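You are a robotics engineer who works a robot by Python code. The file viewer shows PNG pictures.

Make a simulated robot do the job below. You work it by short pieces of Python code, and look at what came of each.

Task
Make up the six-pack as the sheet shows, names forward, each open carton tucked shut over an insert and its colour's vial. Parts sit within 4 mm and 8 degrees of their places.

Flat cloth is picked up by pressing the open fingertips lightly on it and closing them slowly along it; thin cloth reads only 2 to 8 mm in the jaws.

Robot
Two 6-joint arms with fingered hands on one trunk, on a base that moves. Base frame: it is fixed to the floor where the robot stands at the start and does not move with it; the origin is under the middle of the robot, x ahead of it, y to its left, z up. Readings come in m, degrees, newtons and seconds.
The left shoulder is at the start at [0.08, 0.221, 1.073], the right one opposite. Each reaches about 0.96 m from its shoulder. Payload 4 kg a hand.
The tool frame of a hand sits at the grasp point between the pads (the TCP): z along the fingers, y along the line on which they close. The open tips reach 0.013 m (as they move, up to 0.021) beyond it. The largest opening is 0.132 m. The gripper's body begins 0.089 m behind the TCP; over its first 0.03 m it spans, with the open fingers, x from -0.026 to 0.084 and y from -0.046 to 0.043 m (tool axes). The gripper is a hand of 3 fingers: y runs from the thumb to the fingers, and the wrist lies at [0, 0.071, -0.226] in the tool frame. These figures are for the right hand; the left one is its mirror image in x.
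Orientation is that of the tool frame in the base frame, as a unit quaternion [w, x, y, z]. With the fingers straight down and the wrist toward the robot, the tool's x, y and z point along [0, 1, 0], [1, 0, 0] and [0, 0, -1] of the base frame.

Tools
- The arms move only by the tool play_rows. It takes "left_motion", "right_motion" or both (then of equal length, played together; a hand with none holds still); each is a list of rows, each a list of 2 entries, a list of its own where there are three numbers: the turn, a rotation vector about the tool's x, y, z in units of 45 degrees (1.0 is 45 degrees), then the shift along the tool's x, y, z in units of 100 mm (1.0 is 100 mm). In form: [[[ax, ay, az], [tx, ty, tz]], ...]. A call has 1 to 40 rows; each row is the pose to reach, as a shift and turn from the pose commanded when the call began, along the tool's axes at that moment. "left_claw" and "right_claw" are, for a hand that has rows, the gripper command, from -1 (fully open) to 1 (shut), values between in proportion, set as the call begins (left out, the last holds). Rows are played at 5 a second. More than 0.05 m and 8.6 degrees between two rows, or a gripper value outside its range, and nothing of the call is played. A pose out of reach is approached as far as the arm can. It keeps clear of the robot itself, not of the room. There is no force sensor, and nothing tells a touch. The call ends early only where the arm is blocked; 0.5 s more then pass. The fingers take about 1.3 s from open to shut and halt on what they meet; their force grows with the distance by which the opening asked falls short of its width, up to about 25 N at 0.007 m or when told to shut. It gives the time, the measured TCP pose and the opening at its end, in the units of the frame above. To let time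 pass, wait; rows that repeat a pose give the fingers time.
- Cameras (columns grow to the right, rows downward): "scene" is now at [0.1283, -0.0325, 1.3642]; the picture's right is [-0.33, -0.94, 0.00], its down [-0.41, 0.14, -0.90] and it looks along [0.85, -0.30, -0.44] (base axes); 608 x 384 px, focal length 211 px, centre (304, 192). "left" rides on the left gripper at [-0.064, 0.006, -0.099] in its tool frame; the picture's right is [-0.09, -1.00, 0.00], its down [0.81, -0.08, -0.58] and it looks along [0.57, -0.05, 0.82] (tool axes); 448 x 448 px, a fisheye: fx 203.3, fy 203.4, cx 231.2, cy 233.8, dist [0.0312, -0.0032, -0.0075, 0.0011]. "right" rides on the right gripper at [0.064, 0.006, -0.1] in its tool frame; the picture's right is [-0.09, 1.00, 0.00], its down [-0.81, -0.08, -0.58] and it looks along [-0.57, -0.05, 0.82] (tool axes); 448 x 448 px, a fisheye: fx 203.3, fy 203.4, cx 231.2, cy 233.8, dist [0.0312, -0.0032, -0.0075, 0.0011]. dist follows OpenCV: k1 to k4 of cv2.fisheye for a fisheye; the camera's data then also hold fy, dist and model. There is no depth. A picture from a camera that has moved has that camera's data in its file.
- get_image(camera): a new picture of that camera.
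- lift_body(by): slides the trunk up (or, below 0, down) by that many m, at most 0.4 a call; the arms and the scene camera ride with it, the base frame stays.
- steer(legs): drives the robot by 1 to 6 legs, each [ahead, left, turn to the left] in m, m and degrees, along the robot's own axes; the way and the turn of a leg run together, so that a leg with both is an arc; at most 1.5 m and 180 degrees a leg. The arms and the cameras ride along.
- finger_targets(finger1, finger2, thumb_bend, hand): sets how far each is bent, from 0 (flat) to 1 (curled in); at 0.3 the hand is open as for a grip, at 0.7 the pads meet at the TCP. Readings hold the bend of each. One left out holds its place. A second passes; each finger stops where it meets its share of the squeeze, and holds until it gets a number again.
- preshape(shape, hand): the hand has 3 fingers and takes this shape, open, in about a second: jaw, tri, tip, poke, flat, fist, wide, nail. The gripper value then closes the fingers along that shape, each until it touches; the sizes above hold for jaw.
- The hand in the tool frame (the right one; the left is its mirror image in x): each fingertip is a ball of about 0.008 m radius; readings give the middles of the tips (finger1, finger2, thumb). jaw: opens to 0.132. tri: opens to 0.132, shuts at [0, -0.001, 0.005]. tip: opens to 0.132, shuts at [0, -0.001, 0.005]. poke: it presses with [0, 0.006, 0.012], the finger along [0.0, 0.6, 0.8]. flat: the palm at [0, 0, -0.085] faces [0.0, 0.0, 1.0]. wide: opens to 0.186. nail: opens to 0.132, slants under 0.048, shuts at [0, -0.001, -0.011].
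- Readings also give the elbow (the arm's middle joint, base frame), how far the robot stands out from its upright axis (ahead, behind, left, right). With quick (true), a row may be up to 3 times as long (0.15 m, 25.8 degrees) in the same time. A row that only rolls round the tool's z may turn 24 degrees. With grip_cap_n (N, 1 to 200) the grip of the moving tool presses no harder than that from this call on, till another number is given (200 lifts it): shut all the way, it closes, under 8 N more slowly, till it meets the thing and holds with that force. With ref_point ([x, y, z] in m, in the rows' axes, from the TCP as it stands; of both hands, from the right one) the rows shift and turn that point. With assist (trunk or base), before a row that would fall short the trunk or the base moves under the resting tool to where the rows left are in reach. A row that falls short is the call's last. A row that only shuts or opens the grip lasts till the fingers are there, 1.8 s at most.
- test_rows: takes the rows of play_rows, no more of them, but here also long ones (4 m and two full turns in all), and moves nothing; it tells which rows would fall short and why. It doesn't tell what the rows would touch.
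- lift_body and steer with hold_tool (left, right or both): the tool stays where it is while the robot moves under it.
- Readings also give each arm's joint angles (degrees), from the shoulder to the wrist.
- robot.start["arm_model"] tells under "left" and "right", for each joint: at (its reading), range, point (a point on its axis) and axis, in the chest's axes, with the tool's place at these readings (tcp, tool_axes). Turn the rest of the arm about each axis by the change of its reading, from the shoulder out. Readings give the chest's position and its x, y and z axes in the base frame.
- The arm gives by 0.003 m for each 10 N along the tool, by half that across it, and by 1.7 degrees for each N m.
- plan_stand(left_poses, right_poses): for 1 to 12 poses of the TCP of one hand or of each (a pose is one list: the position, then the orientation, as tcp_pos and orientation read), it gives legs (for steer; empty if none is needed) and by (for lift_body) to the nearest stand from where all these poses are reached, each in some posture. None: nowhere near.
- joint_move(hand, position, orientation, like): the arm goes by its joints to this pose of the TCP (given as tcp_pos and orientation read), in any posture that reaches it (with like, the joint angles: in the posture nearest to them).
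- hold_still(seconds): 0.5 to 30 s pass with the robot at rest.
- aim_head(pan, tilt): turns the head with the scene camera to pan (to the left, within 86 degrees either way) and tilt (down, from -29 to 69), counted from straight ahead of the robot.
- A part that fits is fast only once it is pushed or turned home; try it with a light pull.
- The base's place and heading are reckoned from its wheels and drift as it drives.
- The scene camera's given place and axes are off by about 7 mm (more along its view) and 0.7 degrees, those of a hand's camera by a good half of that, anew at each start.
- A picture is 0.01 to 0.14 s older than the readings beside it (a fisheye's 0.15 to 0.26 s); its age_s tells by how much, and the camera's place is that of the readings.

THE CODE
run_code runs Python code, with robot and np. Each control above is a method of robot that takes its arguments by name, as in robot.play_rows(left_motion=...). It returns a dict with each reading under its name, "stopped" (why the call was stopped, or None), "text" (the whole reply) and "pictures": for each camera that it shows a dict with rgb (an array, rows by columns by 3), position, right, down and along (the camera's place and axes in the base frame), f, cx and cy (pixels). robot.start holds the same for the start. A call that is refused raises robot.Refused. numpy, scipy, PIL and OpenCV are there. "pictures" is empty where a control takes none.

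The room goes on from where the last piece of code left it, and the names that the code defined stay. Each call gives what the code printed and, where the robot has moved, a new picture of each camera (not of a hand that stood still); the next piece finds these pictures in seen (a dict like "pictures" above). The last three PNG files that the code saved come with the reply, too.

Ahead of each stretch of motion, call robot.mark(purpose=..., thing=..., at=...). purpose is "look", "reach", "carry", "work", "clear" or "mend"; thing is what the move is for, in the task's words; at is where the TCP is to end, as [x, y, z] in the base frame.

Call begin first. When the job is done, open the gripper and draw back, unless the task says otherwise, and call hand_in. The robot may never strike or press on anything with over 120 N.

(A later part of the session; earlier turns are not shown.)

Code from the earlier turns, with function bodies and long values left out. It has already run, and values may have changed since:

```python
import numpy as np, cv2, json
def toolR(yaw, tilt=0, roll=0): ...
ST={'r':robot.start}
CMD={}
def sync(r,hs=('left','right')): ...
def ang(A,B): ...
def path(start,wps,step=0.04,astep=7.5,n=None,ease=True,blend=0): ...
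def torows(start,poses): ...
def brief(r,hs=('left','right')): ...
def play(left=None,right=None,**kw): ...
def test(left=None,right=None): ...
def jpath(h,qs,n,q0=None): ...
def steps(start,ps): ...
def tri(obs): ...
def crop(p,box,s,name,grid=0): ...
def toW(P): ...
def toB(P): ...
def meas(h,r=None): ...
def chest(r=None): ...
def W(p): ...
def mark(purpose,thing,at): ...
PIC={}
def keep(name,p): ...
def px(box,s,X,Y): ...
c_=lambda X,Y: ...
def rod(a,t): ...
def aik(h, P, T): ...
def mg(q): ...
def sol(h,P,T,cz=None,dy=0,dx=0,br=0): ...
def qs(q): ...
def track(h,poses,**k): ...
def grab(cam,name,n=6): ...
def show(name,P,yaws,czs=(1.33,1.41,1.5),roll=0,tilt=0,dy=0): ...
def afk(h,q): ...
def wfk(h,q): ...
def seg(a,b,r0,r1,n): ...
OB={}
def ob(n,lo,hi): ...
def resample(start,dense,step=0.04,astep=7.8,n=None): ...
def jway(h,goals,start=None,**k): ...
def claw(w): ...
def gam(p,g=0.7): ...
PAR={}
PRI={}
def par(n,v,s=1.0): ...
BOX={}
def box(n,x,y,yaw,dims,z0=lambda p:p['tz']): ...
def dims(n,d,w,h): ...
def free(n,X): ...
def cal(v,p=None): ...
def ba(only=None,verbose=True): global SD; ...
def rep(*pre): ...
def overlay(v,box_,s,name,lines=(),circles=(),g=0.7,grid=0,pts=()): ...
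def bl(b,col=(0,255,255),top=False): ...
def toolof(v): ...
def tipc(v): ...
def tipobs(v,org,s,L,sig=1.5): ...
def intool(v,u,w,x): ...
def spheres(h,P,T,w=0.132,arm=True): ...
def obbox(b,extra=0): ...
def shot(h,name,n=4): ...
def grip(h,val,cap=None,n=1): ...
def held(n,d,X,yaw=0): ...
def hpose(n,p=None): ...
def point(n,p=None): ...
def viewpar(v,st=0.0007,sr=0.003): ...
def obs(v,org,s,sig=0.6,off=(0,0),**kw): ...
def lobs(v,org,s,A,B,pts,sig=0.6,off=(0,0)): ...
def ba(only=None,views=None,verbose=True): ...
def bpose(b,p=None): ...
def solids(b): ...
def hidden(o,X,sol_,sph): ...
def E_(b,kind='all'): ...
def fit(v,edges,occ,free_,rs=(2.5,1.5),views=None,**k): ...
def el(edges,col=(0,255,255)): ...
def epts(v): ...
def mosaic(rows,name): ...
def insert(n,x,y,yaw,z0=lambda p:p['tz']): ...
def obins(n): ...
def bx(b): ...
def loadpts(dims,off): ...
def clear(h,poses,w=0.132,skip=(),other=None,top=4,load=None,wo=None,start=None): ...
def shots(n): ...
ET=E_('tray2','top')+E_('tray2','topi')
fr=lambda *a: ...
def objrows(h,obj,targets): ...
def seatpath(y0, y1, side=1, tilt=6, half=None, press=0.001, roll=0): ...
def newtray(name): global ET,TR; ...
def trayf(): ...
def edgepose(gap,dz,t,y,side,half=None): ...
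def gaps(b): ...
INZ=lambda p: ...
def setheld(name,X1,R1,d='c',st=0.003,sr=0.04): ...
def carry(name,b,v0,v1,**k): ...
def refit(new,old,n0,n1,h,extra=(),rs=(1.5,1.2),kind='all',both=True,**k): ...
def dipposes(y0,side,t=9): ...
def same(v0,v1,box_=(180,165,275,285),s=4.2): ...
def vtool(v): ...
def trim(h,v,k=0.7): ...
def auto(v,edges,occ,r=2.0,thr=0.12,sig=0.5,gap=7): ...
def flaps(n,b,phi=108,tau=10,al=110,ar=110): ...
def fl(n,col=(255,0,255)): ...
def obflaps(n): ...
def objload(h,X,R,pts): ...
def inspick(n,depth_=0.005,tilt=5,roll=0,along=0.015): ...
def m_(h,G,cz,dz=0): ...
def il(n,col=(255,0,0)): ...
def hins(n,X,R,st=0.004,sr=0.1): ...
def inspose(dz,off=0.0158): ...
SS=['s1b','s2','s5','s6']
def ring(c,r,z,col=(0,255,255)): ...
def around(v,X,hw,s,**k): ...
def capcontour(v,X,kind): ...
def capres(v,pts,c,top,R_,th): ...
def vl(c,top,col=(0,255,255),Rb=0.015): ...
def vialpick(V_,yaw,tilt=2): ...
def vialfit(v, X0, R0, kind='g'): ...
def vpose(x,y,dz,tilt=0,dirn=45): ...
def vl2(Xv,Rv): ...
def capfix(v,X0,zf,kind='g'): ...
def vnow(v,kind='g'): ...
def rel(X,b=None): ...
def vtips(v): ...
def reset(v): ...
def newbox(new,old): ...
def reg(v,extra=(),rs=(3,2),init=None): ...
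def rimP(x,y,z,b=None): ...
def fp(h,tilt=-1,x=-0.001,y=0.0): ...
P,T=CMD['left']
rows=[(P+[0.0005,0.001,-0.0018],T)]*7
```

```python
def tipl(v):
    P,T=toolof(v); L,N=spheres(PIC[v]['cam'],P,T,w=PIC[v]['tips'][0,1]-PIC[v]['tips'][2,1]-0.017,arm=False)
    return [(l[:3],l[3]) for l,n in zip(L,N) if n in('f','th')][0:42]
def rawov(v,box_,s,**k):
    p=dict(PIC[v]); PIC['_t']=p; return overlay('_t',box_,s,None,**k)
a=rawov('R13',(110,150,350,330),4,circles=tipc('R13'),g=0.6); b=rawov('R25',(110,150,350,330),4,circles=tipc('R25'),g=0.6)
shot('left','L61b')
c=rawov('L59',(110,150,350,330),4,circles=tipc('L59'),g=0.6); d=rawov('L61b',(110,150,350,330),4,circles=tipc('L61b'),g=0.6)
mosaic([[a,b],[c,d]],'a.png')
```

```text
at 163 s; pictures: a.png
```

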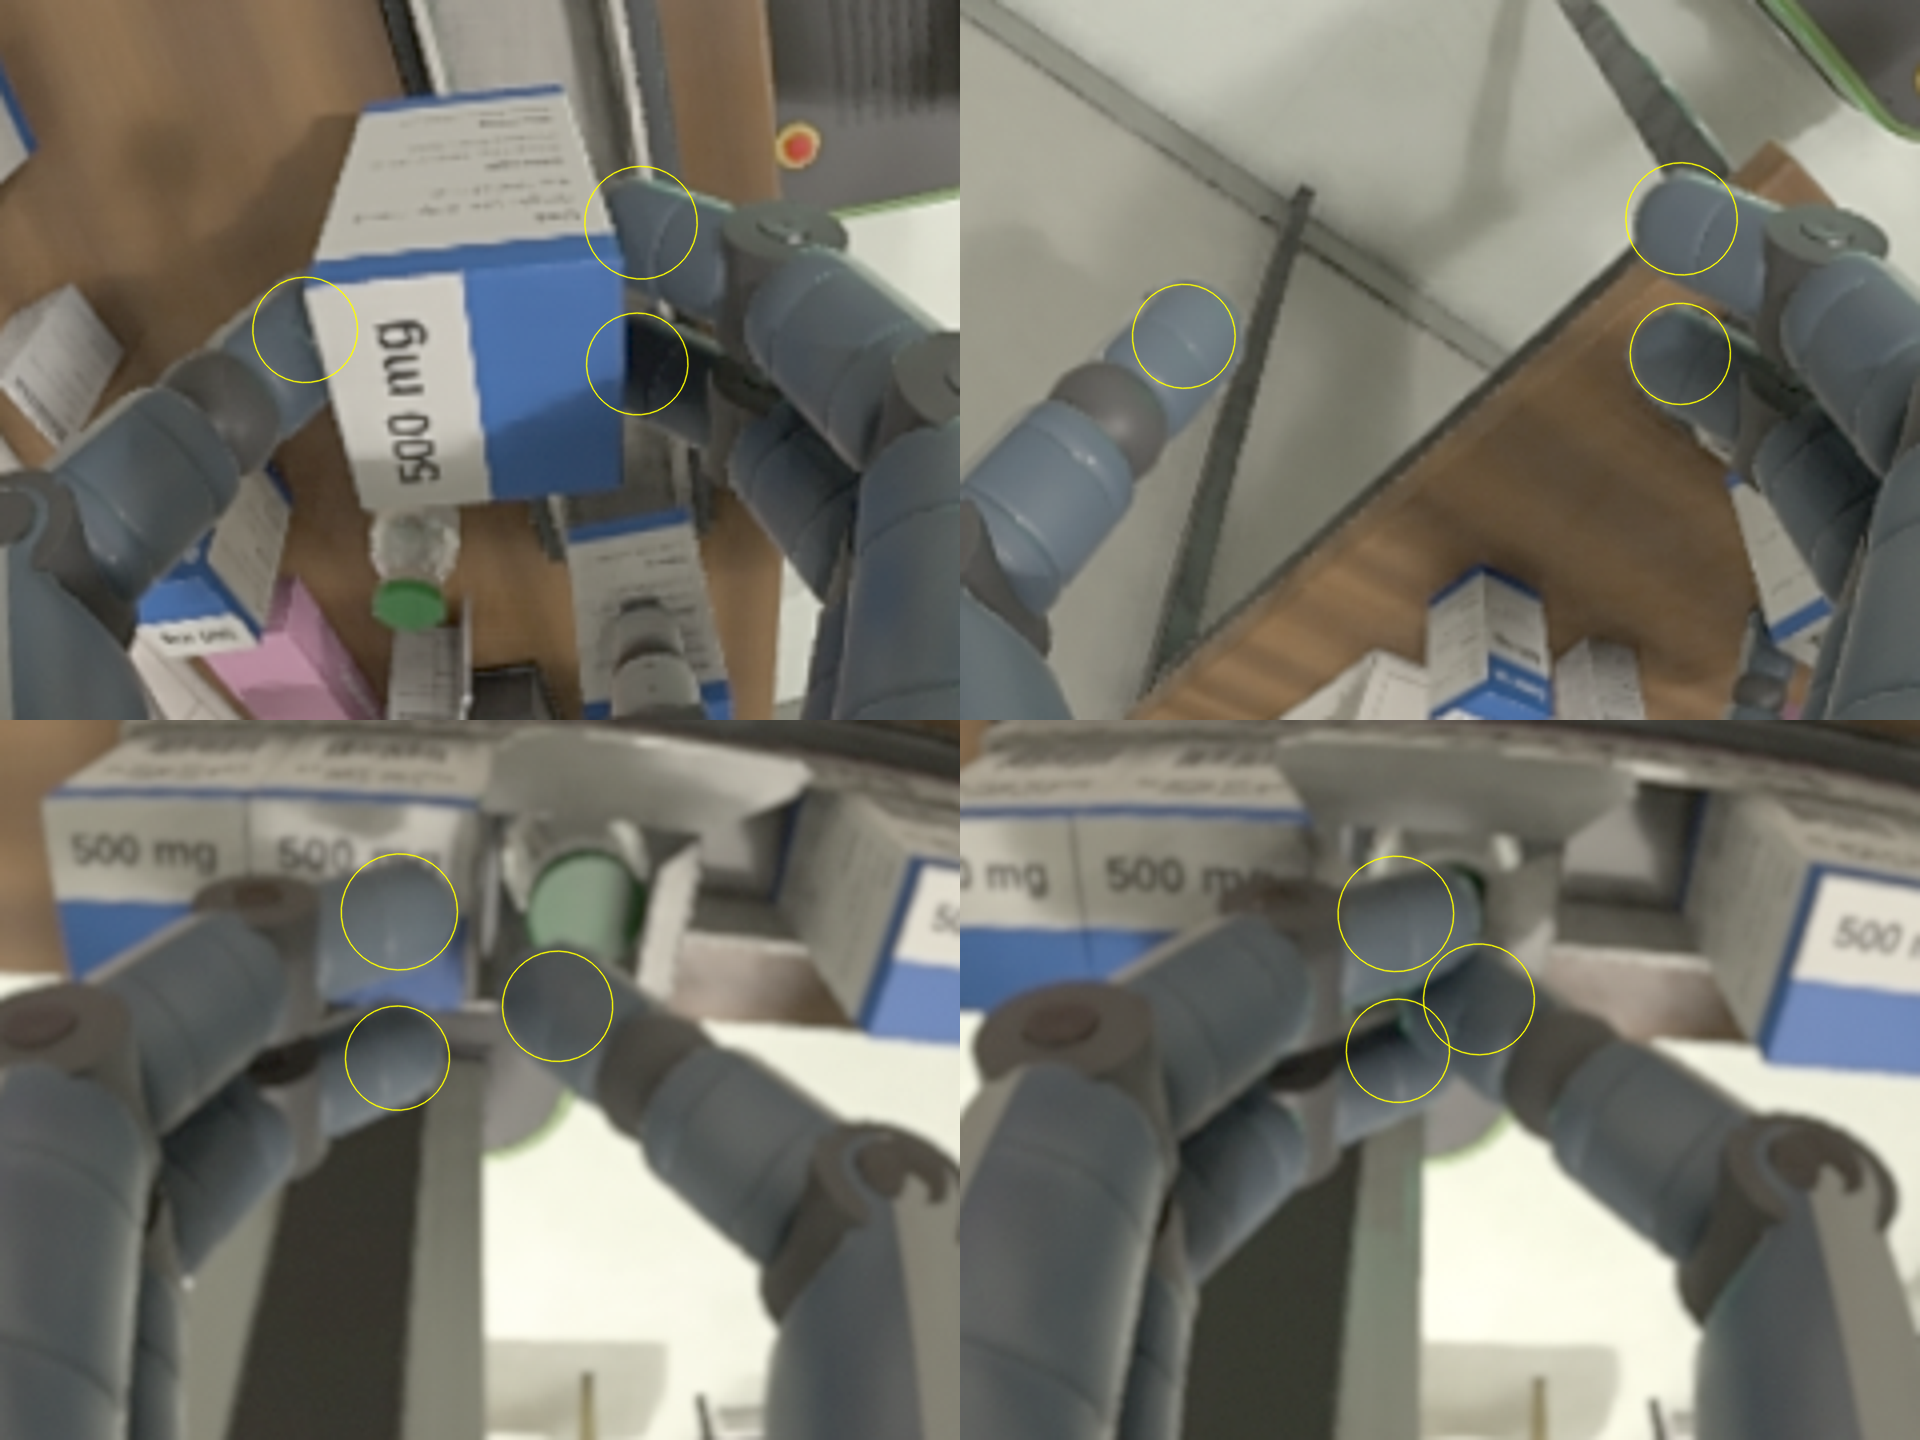

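```python
def yz(t):
    t=np.radians(t); return np.array([-np.cos(t),np.sin(t)]),np.array([-np.sin(t),-np.cos(t)])
TIP={'f':np.array([0.015,0.005]),'th':np.array([-0.015,0.004])}
def hp(C,tilt,which='f',y=0.0):
    ey,ez=yz(tilt); t=TIP[which]; p=np.array(C)/1000-t[0]*ey-t[1]*ez
    return rimP(p[0],y,p[1]),toolR(180,tilt)
HX=18.4
def onlid(phi,s,r=8.4):
    f=np.radians(phi); return np.array([HX-s*np.cos(f)+r*np.sin(f),s*np.sin(f)+r*np.cos(f)])
def balls(pose):
    P,T=pose; return [rel(P+T@[0,TIP[k][0],TIP[k][1]])[[0,2]] for k in('f','th')]
obflaps('gg'); OB.pop('s3bfL'); OB.pop('s3bfR')
for q in [hp(onlid(118,36,13),10,'th')]: print(balls(q),np.round(sol('right',*q)))
for pos in [(0.60,0.33,1.02),(0.55,0.36,1.0),(0.50,0.38,1.0),(0.45,0.36,1.0)]:
    for yaw in (110,135):
        g=(np.array(pos),toolR(yaw)); q=sol('left',*g); print(pos,yaw,None if q is None else (np.round(q),round(mg(q))))
        if q is not None:
            clear('left',[g],w=0.03,other=[(np.array([0.492,0.13,0.90]),toolR(180))],wo=0.1,start=g)
print(OB['door'],OB['wall'],chest())
for yaw in(90,110,135,150):
    for tl in (0,):
        q=sol('left',np.array([0.735,0.2547,0.878]),toolR(yaw,tl)); print(yaw,None if q is None else (np.round(q),round(mg(q))))
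```

```text
[array([17.1, 29.9]), array([46.8, 25.7])] [ -21.   -4.    0.  111.  -11.  -79. -160.]
(0.6, 0.33, 1.02) 110 (array([  20.,   26.,    0.,   87.,   42., -107.,  105.]), 8)
left rows 1 step 0.000 0.0 margin 8 dq 0 | door 64mm r0 cam; OTHER 98mm r0 fore/palm; sheet 131mm r0 th; lid 171mm r0 th
(0.6, 0.33, 1.02) 135 (array([ 19.,  21.,   0.,  94.,  35., -94., 125.]), 21)
left rows 1 step 0.000 0.0 margin 21 dq 0 | door 65mm r0 cam; OTHER 96mm r0 fore/palm; sheet 127mm r0 th; ovial 171mm r0 th
(0.55, 0.36, 1.0) 110 (array([  25.,   19.,    0.,   93.,   43., -110.,  101.]), 5)
left rows 1 step 0.000 0.0 margin 5 dq 0 | door 93mm r0 cam; OTHER 121mm r0 fore/palm; holder 159mm r0 th; lid 165mm r0 th
(0.55, 0.36, 1.0) 135 (array([ 25.,  15.,   0.,  99.,  37., -96., 121.]), 19)
left rows 1 step 0.000 0.0 margin 19 dq 0 | door 106mm r0 cam; OTHER 121mm r0 fore/palm; holder 163mm r0 th; lid 168mm r0 th
(0.5, 0.38, 1.0) 110 (array([  30.,   14.,    0.,  100.,   44., -115.,   99.]), 0)
left rows 1 step 0.000 0.0 margin 0 dq 0 | door 139mm r0 cam; OTHER 144mm r0 fore/palm; holder 166mm r0 th; table 175mm r0 th
(0.5, 0.38, 1.0) 135 (array([  30.,   10.,    0.,  106.,   39., -101.,  118.]), 14)
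left rows 1 step 0.000 0.0 margin 14 dq 0 | OTHER 145mm r0 fore/palm; door 156mm r0 cam; holder 169mm r0 th; table 177mm r0 th
(0.45, 0.36, 1.0) 110 (array([  31.,    7.,    0.,  110.,   45., -117.,  100.]), -2)
left rows 1 step 0.000 0.0 margin -2 dq 0 | OTHER 128mm r0 th/palm; holder 157mm r0 th; table 171mm r0 th; lid 187mm r0 th
(0.45, 0.36, 1.0) 135 (array([  31.,    2.,    0.,  115.,   40., -103.,  118.]), 12)
left rows 1 step 0.000 0.0 margin 12 dq 0 | OTHER 136mm r0 palm/palm; holder 159mm r0 th; table 172mm r0 th; lid 186mm r0 th
(array([0.86, 0.96, 1.  ]), array([[1., 0., 0.],
       [0., 1., 0.],
       [0., 0., 1.]]), array([0.14, 0.54, 1.  ])) (array([0.94, 0.  , 1.  ]), array([[1., 0., 0.],
       [0., 1., 0.],
       [0., 0., 1.]]), array([0.06, 2.  , 1.  ])) (array([ 0.0037, -0.0039,  1.4719]), array([[ 1.    , -0.0005,  0.0015],
       [ 0.0005,  1.    , -0.0007],
       [-0.0014,  0.0007,  1.    ]]))
90 None
110 None
135 (array([  8.,  45.,   0.,  28.,  39., -54., 109.]), 26)
150 (array([  7.,  40.,   0.,  38.,  31., -49., 128.]), 36)
at 163 s; pictures: none, as the robot has not moved
```

```python
P,T=CMD['left']
LW=(np.array([0.57,0.29,1.0]),toolR(140))
l0=[(P+[-0.0005,0,0.008],T),(P+[-0.001,0.002,0.022],T)]
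l1=jway('left',[(P+[-0.002,0.04,0.05],toolR(94)),(np.array([0.46,0.12,1.0]),toolR(115)),LW],start=l0[-1],astep=6)
Lr=l0+l1
Rg=hp(onlid(118,36,13),10,'th')
r1=jway('right',[(np.array([0.425,-0.25,0.99]),toolR(160,3)),(Rg[0]+[0.010,-0.04,0.042],toolR(177,9)),(Rg[0]+[0.010,-0.004,0.028],toolR(180,10)),(Rg[0]+[0.005,0,0.011],Rg[1]),Rg],astep=6)
print(len(Lr),len(r1))
n0=4
Rr=[CMD['right']]*n0+r1
n=max(len(Lr),len(Rr)); pad=lambda p:list(p)+[p[-1]]*(n-len(p))
clear('left',pad(Lr),w=0.0,other=pad(Rr),wo=0.1,top=6)
clear('right',pad(Rr),w=0.014,other=pad(Lr),wo=0.0,top=6)
clear('right',pad(Rr)[:10],w=0.13,other=pad(Lr),wo=0.0,top=6)
print(np.round([p[0] for p in Rr],3))
```

```text
15 10
left rows 15 step 0.037 5.2 margin 21 dq 6 | s3blid 8mm r0 f; s3b 13mm r0 f; s2 16mm r0 f; s3btuk 16mm r0 f; s1b 40mm r0 f; s5 45mm r0 th
right rows 15 step 0.040 6.0 margin 8 dq 5 | s3btuk 4mm r12 th; s3blid 5mm r13 th; s3b 22mm r13 f; s2 23mm r13 f; s1b 47mm r13 f; s5 50mm r13 f
right rows 10 step 0.038 6.0 margin 8 dq 5 | s6 86mm r6 f; s5 87mm r9 f; s3btuk 102mm r9 f; s3b 102mm r9 f; s3blid 103mm r9 f; s2 126mm r9 f
[[ 0.399 -0.386  0.959]
 [ 0.399 -0.386  0.959]
 [ 0.399 -0.386  0.959]
 [ 0.399 -0.386  0.959]
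 [ 0.406 -0.368  0.969]
 [ 0.414 -0.336  0.98 ]
 [ 0.419 -0.304  0.986]
 [ 0.423 -0.271  0.989]
 [ 0.427 -0.236  0.99 ]
 [ 0.437 -0.201  0.985]
 [ 0.448 -0.163  0.976]
 [ 0.451 -0.125  0.965]
 [ 0.447 -0.099  0.942]
 [ 0.441 -0.099  0.927]]
at 163 s; pictures: none, as the robot has not moved
```

```python
r=robot.preshape(shape='jaw',hand='right'); ST['r']=r
r1=jway('right',[(np.array([0.425,-0.25,0.99]),toolR(160,3)),(Rg[0]+[0.012,-0.04,0.046],toolR(177,9)),(Rg[0]+[0.011,-0.004,0.031],toolR(180,10)),(Rg[0]+[0.008,0,0.019],Rg[1])],astep=6)
r1=r1[:-1]+[(Rg[0]+[0.009,-0.001,0.023],Rg[1]),(Rg[0]+[0.005,0,0.011],Rg[1]),(Rg[0]+[0.0015,0,0.003],Rg[1]),Rg]
Rr=[CMD['right']]*2+r1; n=max(len(Lr),len(Rr))
clear('right',pad(Rr),w=0.014,other=pad(Lr),wo=0.0,top=6); clear('left',pad(Lr),w=0.0,other=pad(Rr),wo=0.1,top=6)
mark('reach','lid of the green carton',Rg[0])
r=play(left=Lr,right=Rr,right_claw=claw(0.014),grip_cap_n=200)
shots(62); reg('R62'); print(PIC['R62']['tips'],rel(vtips('R62')))
overlay('R62',(130,130,330,330),6,'b.png',lines=[e for b in SS for e in bl(b)[:4]]+bl('s3b')+fl('gg')[:6],g=0.6,circles=tipc('R62'))
```

```text
right rows 15 step 0.038 5.7 margin 8 dq 5 | s3btuk 5mm r12 th; s3blid 5mm r13 th; s3b 22mm r14 f; s2 23mm r14 f; s1b 47mm r14 f; s5 50mm r14 f
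left rows 15 step 0.037 5.2 margin 21 dq 6 | s3blid 8mm r0 f; s3b 13mm r0 f; s2 16mm r0 f; s3btuk 16mm r0 f; s1b 40mm r0 f; s5 45mm r0 th
t 167.7 stopped None chest [0.2801, -0.0042, 1.4722]
  left [0.5713 0.2909 0.9997] err mm [ 1.3  0.9 -0.3] deg 0.3 w 0.0 q [15.0, 13.3, 0.0, 101.9, 31.8, -89.4, 131.8]
  right [ 0.4408 -0.098   0.9274] err mm [0.2 0.5 0.4] deg 0.2 w 0.0133 q [-20.6, -4.0, 0.0, 111.7, -10.1, -79.4, -160.2]
R62 t0=-1.0(0.2) r0=0.0(0.1) t1=-1.8(0.3) r1=-0.1(0.1) t2=0.6(0.2) r2=-0.0(0.1)
[[ 0.0128  0.0151  0.0064]
 [-0.0118  0.0147  0.0054]
 [ 0.     -0.0162  0.0036]] [[ 16.9 -13.5  27.4]
 [ 17.6  11.1  28.4]
 [ 48.3  -0.9  24.9]]
at 168 s; pictures: scene, right, left, b.png
```

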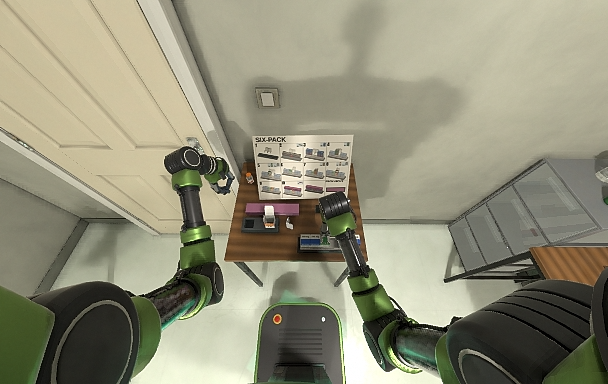

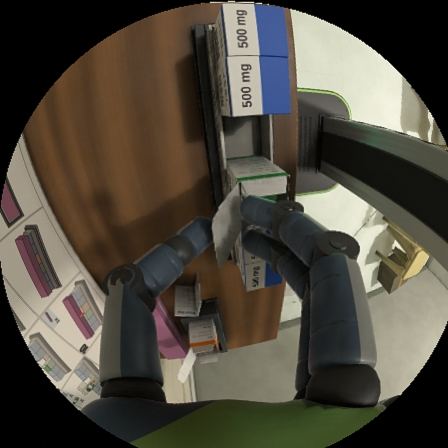

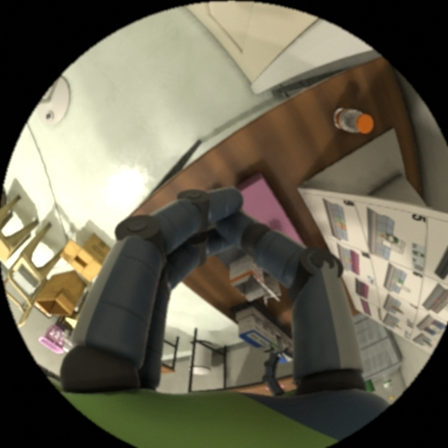

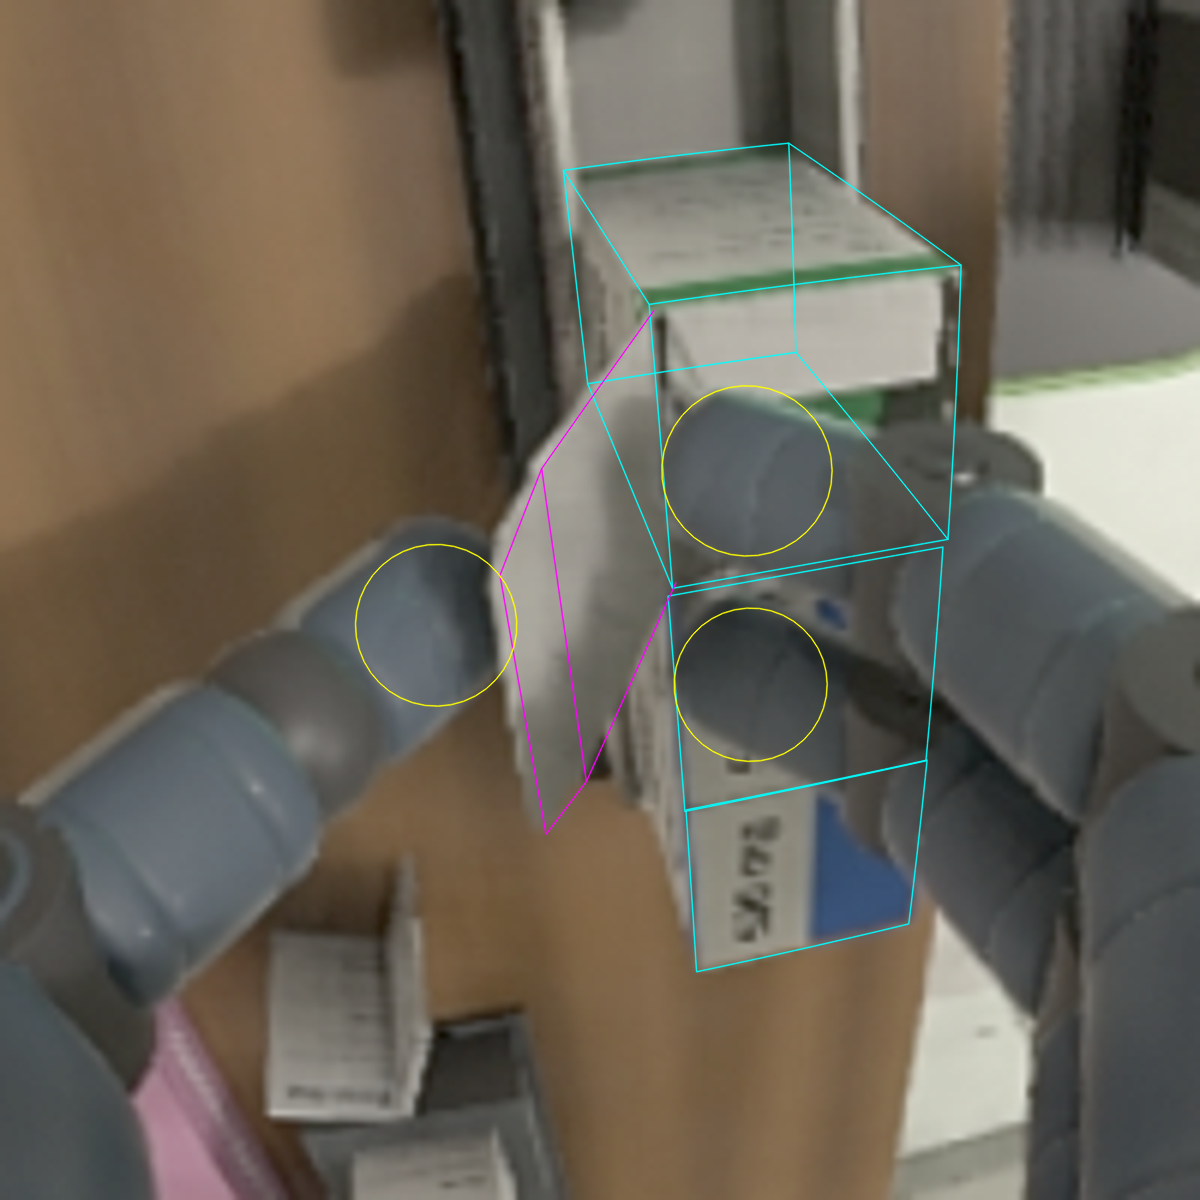

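```python
shot('right','R62',n=10); reg('R62',rs=(2,))
crop(gam(PIC['R62'],0.7),(205,150,300,275),12,'b.png',grid=10)
crop(gam(PIC['R62'],0.8),(262,165,298,215),28,'a.png',grid=5)
```

```text
R62 t0=-1.7(0.2) r0=0.1(0.1) t1=-1.3(0.3) r1=0.0(0.1) t2=0.5(0.2) r2=-0.1(0.1)
at 168 s; pictures: b.png, a.png
```

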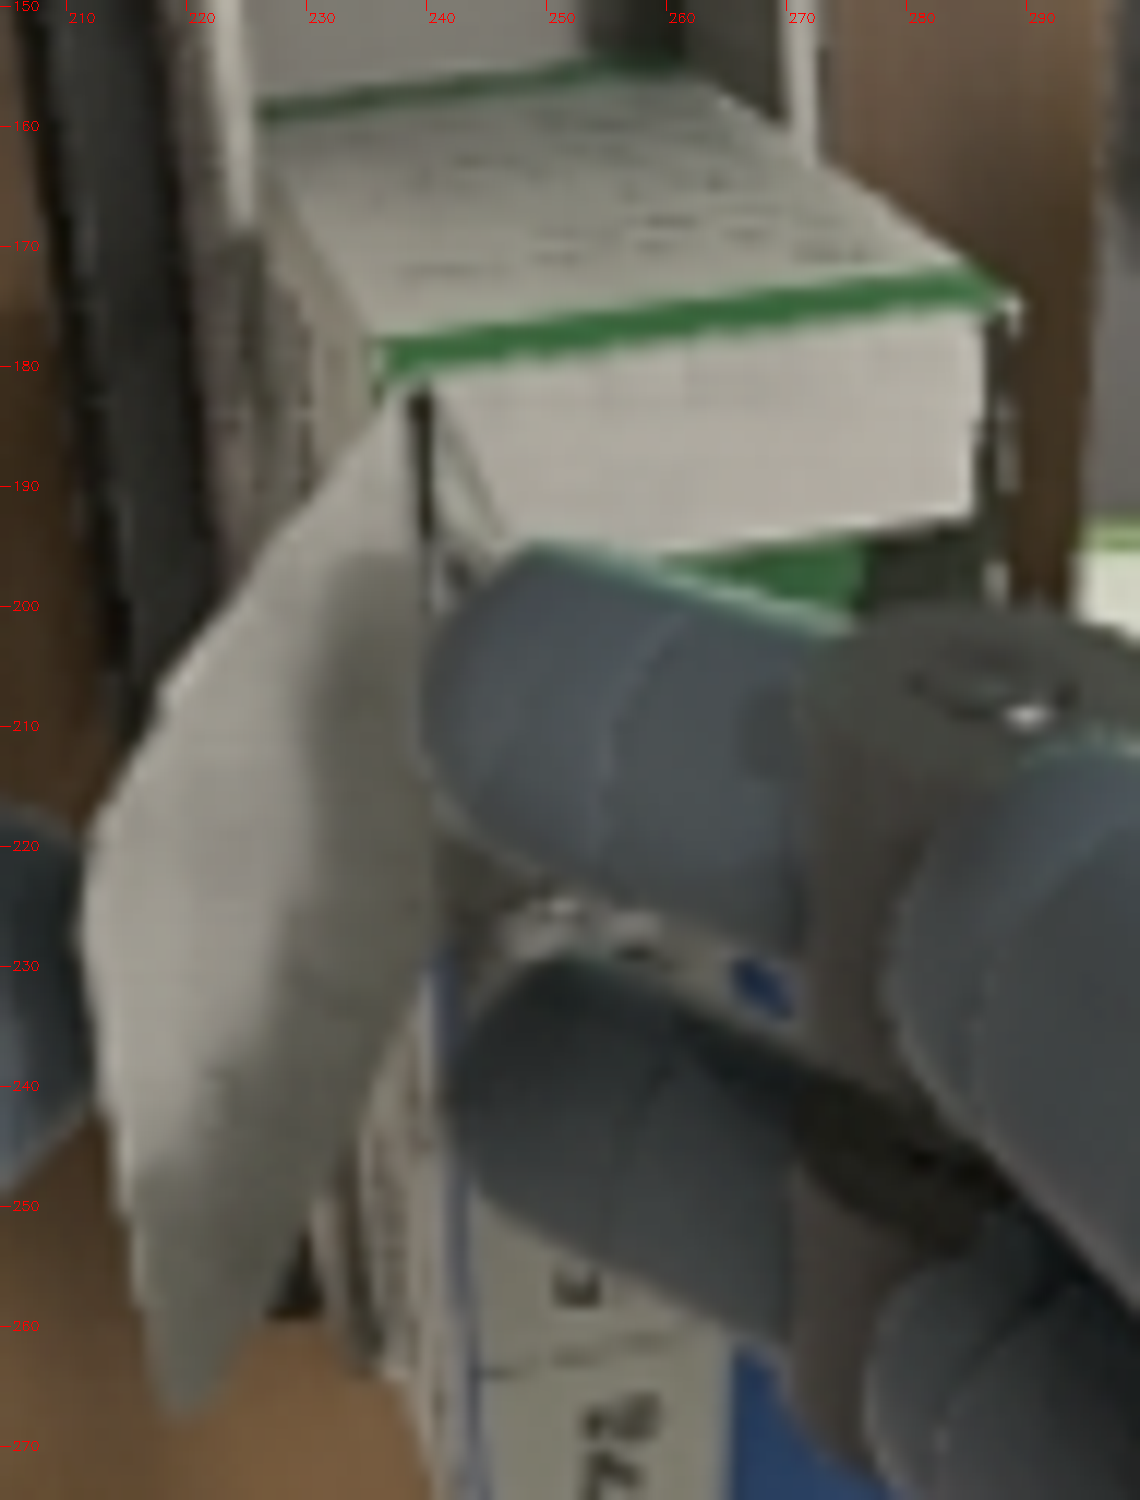

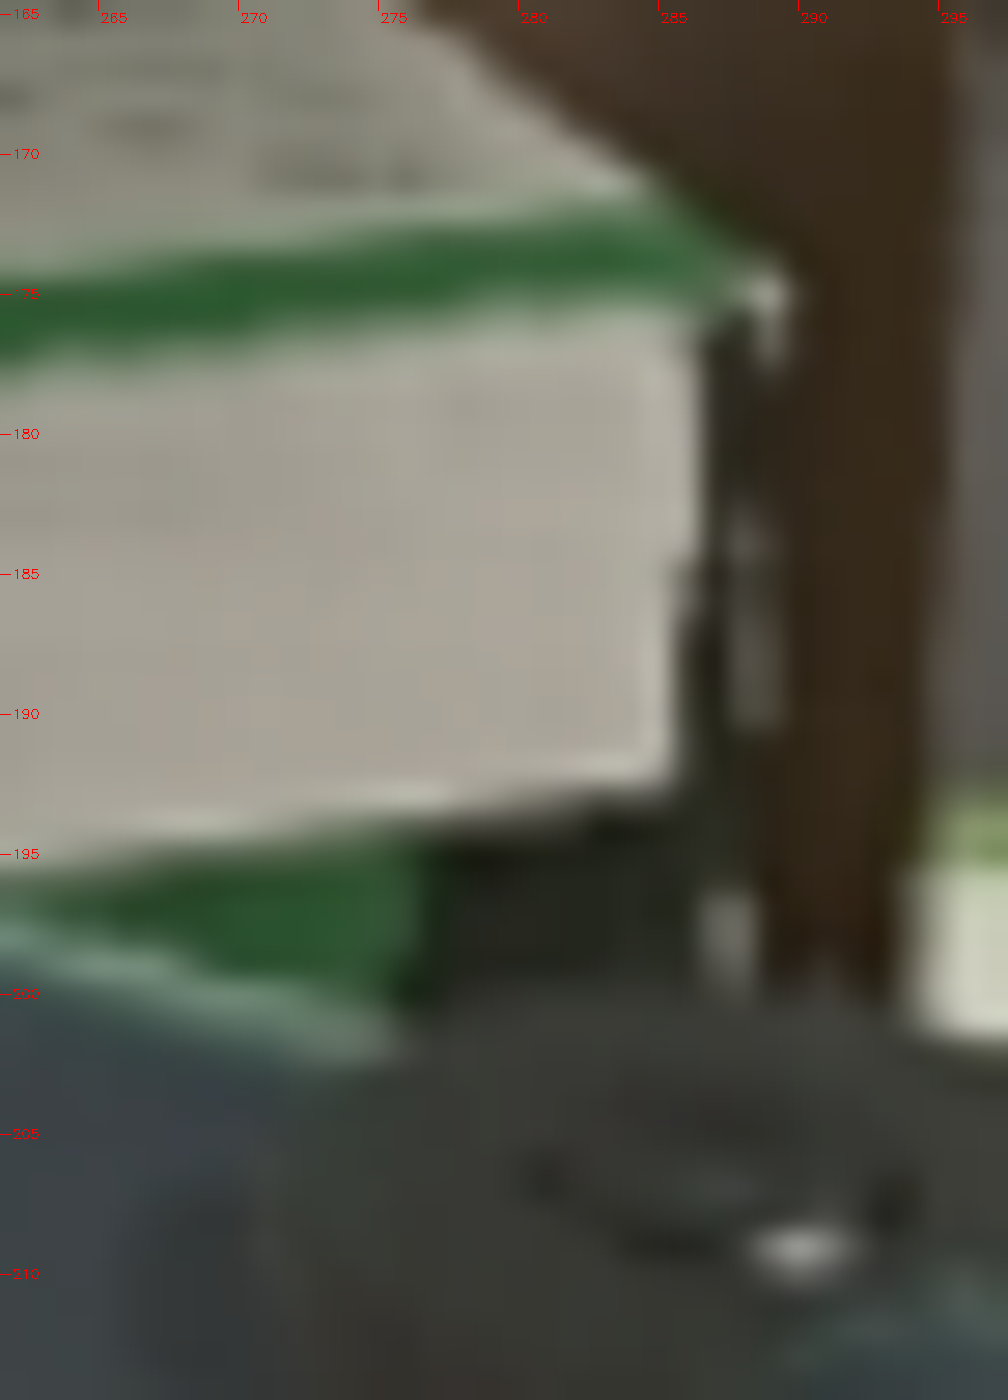

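```python
newbox('s3c','s3b'); CUR='s3c'; flaps('g1','s3c',118.5,0,10,10)
o=(205,150)
obs('R62',o,12,s3c_FRT=(1016,298),sig=0.5)
lobs('R62',o,12,'s3c.FLT','s3c.FRT',[(1010,410),(1008,470),(1002,580)],sig=0.4)
lobs('R62',o,12,'s3c.FRT','s3c.BRT',[(440,377),(700,339),(960,306)],sig=0.5)
lobs('R62',o,12,'s3c.BRT','s3c.BRB',[(270,165),(320,255),(365,335)],sig=0.6)
lobs('R62',o,12,'s3c.FRT','s3c.FRB',[(720,93),(830,172),(950,258)],sig=0.4)
lobs('R62',o,12,'g1.hinR','g1.lidR',[(350,440),(280,530),(200,635)],sig=0.5)
lobs('R62',o,12,'g1.hinL','g1.lidL',[(400,1030),(340,1160),(280,1290)],sig=0.6)
lobs('R62',o,12,'g1.tukL','g1.tukR',[(84,950),(100,1100),(128,1250)],sig=0.6)
ba(only=lambda n:n in('s3c.x','s3c.y','s3c.a','g1.aphi'),views=['R62']); rep('s3c','g1','R62'); print(rel(vtips('R62')))
overlay('R62',(205,150,300,275),12,'b.png',lines=bl('s3c')+fl('g1')[:6],g=0.7,circles=tipc('R62'))
print(PRI['o.ll'],PRI['o.tl'],SD.get('o.ll'),SD.get('o.tl'),BOX['s3c'][0],{k:PAR[k] for k in PAR if k.startswith(BOX['s3c'][0]+'.')})
```

```text
R62 rms 0.50 {'table.BLT-table.FLT#19': [-2.0, 0.0], 'table.BLT-table.FLT#20': [1.6, 0.0], 'tray3.BRTi-tray3.BLTi#49': [1.7, 0.0], 's1b.BRT-s1b.BRB#68': [2.1, 0.0], 's2.BRT-s2.BLT#69': [1.5, 0.0], 's2.BLT-s2.BLB#74': [2.1, 0.0], 's5.BRT-s5.BLT#92': [1.7, 0.0], 's5.BRT-s5.BLT#99': [1.7, 0.0], 's6.BRT-s6.BLT#118': [1.4, 0.0], 's6.BRT-s6.BLT#121': [1.4, 0.0], 's6.BRT-s6.BRB#136': [1.6, 0.0]}
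s3c x=408.8(0.2) y=-97.9(0.2) a=0.3(0.3)
g1 aphi=118.2(0.4) atau=0.0(0.0) aL=10.0(0.0) aR=10.0(0.0)
R62 t0=-1.6(0.2) r0=0.1(0.1) t1=-1.3(0.3) r1=-0.0(0.1) t2=0.5(0.2) r2=-0.1(0.1)
[[ 16.6 -14.1  27.6]
 [ 17.1  10.5  28.6]
 [ 47.9  -1.3  25.1]]
(0.037, 0.002) (0.013, 0.005) 0.000334956788934601 0.00034728108166335556 c {'c.d': np.float64(0.03775976839526505), 'c.w': np.float64(0.03816313541171535), 'c.h': np.float64(0.06690496943560632), 'c.t': np.float64(0.0007790621345917201)}
at 168 s; pictures: b.png
```

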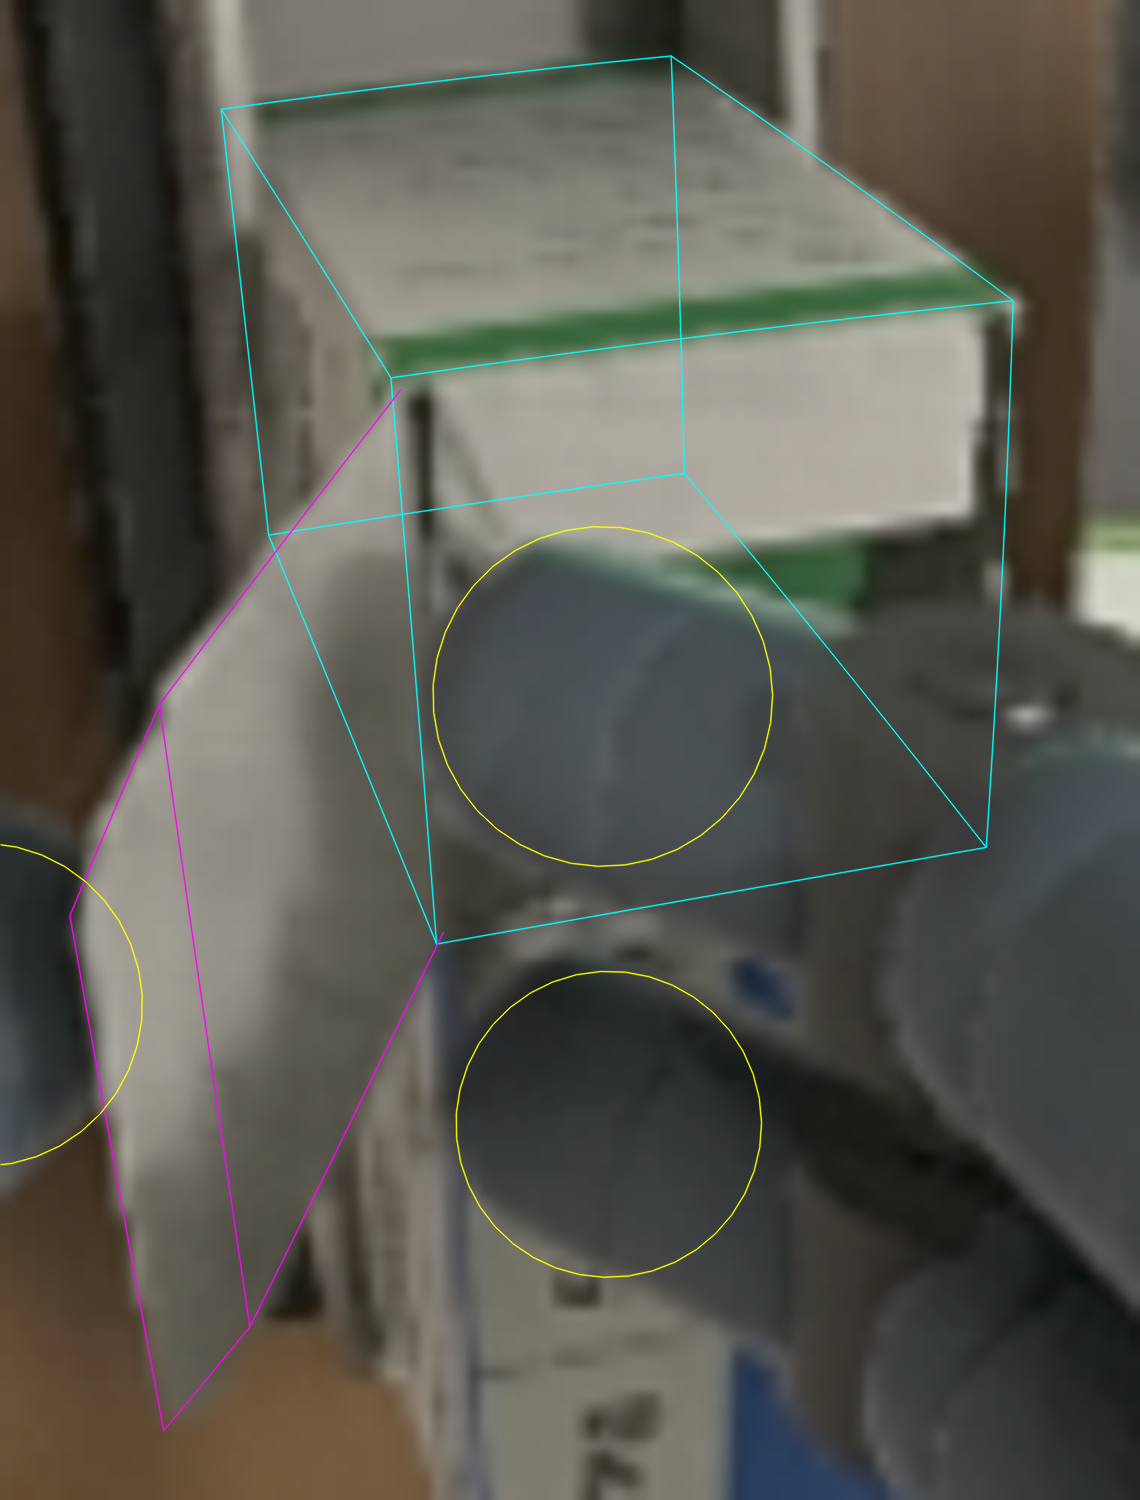

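```python
trim('right','R62',0.8)
TIP={'f':np.array([0.0149,0.0059]),'th':np.array([-0.0162,0.0036])}
A=[(116,35,10),(104,35,10),(88,34.5,11),(72,34,13),(57,34,15),(46,33.5,16),(41,33,16)]
rows=[hp(onlid(ph,s_),t,'th') for ph,s_,t in A]
for (ph,s_,t),q in zip(A,rows):
    f,th=balls(q); print(ph,f,th,'tip gap',round(np.linalg.norm(f-onlid(ph,48.9,0))-8,1))
for k in ['s3blid','s3btuk','s3b']: OB.pop(k,None)
obbox('s3c')
clear('right',rows,w=0.014)
mark('work','lid of the green carton',rows[-1][0])
r=play(right=rows)
shot('right','R63',n=8); reg('R63',init='R62'); print(PIC['R63']['tips'],rel(vtips('R63')))
flaps('g2','s3c',41,0,10,10)
overlay('R63',(170,150,310,290),9,'b.png',lines=bl('s3c')[:4]+fl('g2')[:6],g=0.7,circles=tipc('R63'),grid=10)
```

```text
trim right [ 0.8 -0.5 -0.8] [ 0.04 -0.17  0.28]
116 [10.3 30.9] [41.3 27.8] tip gap 24.3
104 [ 4.  35.1] [35.  31.9] tip gap 21.0
88 [-5.4 38.4] [25.6 34.8] tip gap 16.4
72 [-14.9  39.7] [15.9 34.9] tip gap 11.4
57 [-23.7  38.9] [ 6.9 33.1] tip gap 7.6
46 [-29.4  36.3] [ 1.2 29.9] tip gap 5.9
41 [-31.5  34.4] [-1. 28.] tip gap 5.2
right rows 7 step 0.010 2.0 margin 12 dq 2 | s3c 19mm r6 th; s2 25mm r0 f; s1b 48mm r0 f; s5 51mm r0 f
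t 169.5 stopped None chest [0.2799, -0.0042, 1.4723]
  right [ 0.3923 -0.0975  0.9324] err mm [-1.   0.4  1.7] deg 0.2 w 0.0132 q [-22.4, -7.0, 0.0, 116.0, -8.9, -86.5, -158.9]
R63 t0=-2.0(0.3) r0=0.3(0.1) t1=-1.1(0.3) r1=0.1(0.1) t2=-0.6(0.2) r2=-0.1(0.1)
[[ 0.0128  0.0151  0.0064]
 [-0.0118  0.0147  0.0054]
 [ 0.     -0.0162  0.0036]] [[-30.4 -12.4  34.8]
 [-29.8  12.2  35.6]
 [  0.4   0.4  28.9]]
at 169 s; pictures: scene, right, b.png
```

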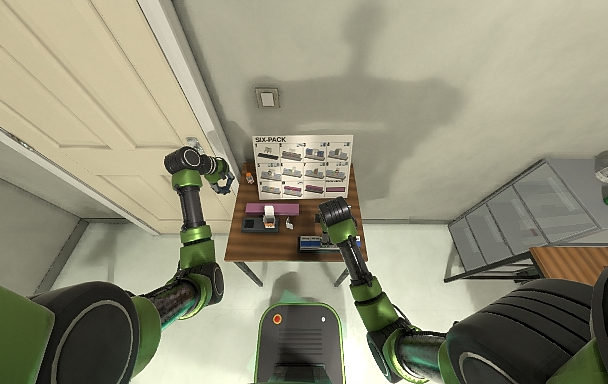

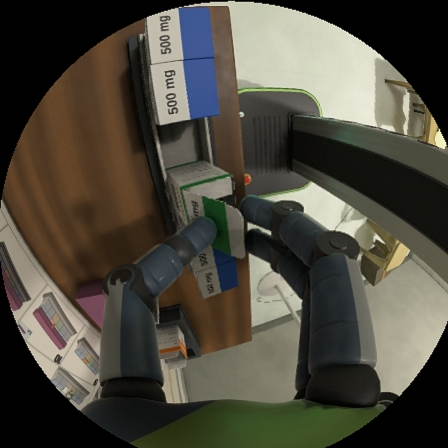

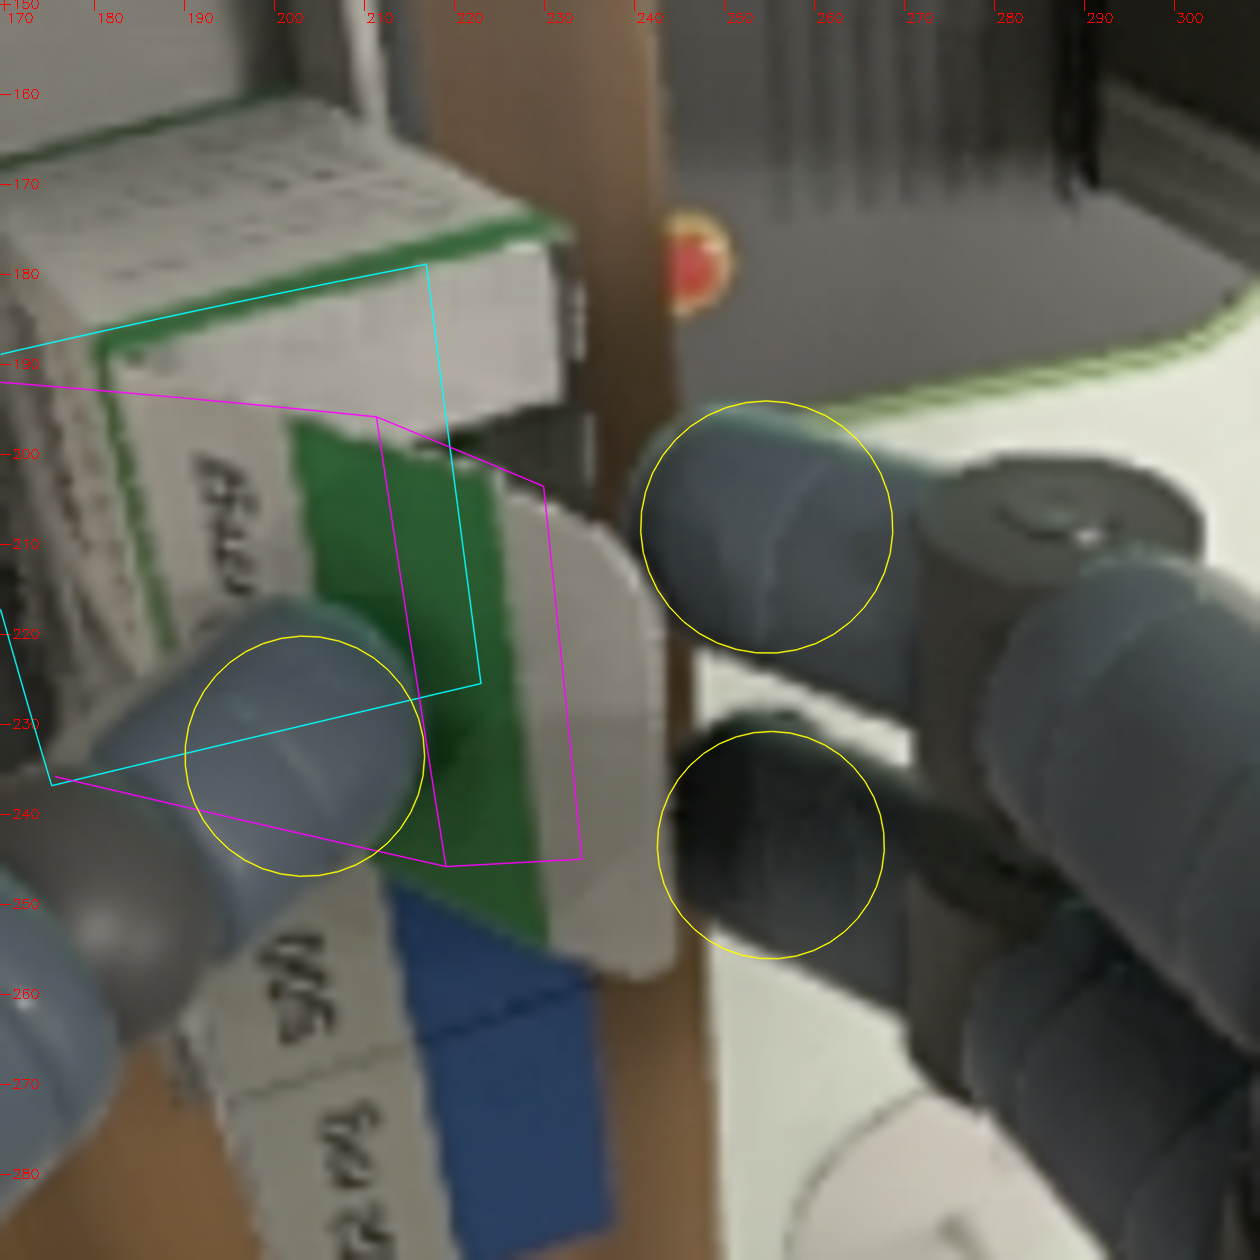

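```python
L=[e for b in SS for e in bl(b)[:4]]+el(ET)+el(E_('table','top'))+el(E_('nest','top'))
a=overlay('R63',(110,0,290,330),4.5,None,lines=L+bl('s3c'),g=0.6); b=overlay('R63',(110,0,290,330),4.5,None,g=0.6)
mosaic([[a,b]],'a.png')
grab('scene','S63',n=6); crop(gam(PIC['S63'],0.7),(285,205,375,265),14,'c.png')
```

```text
at 169 s; pictures: a.png, c.png
```

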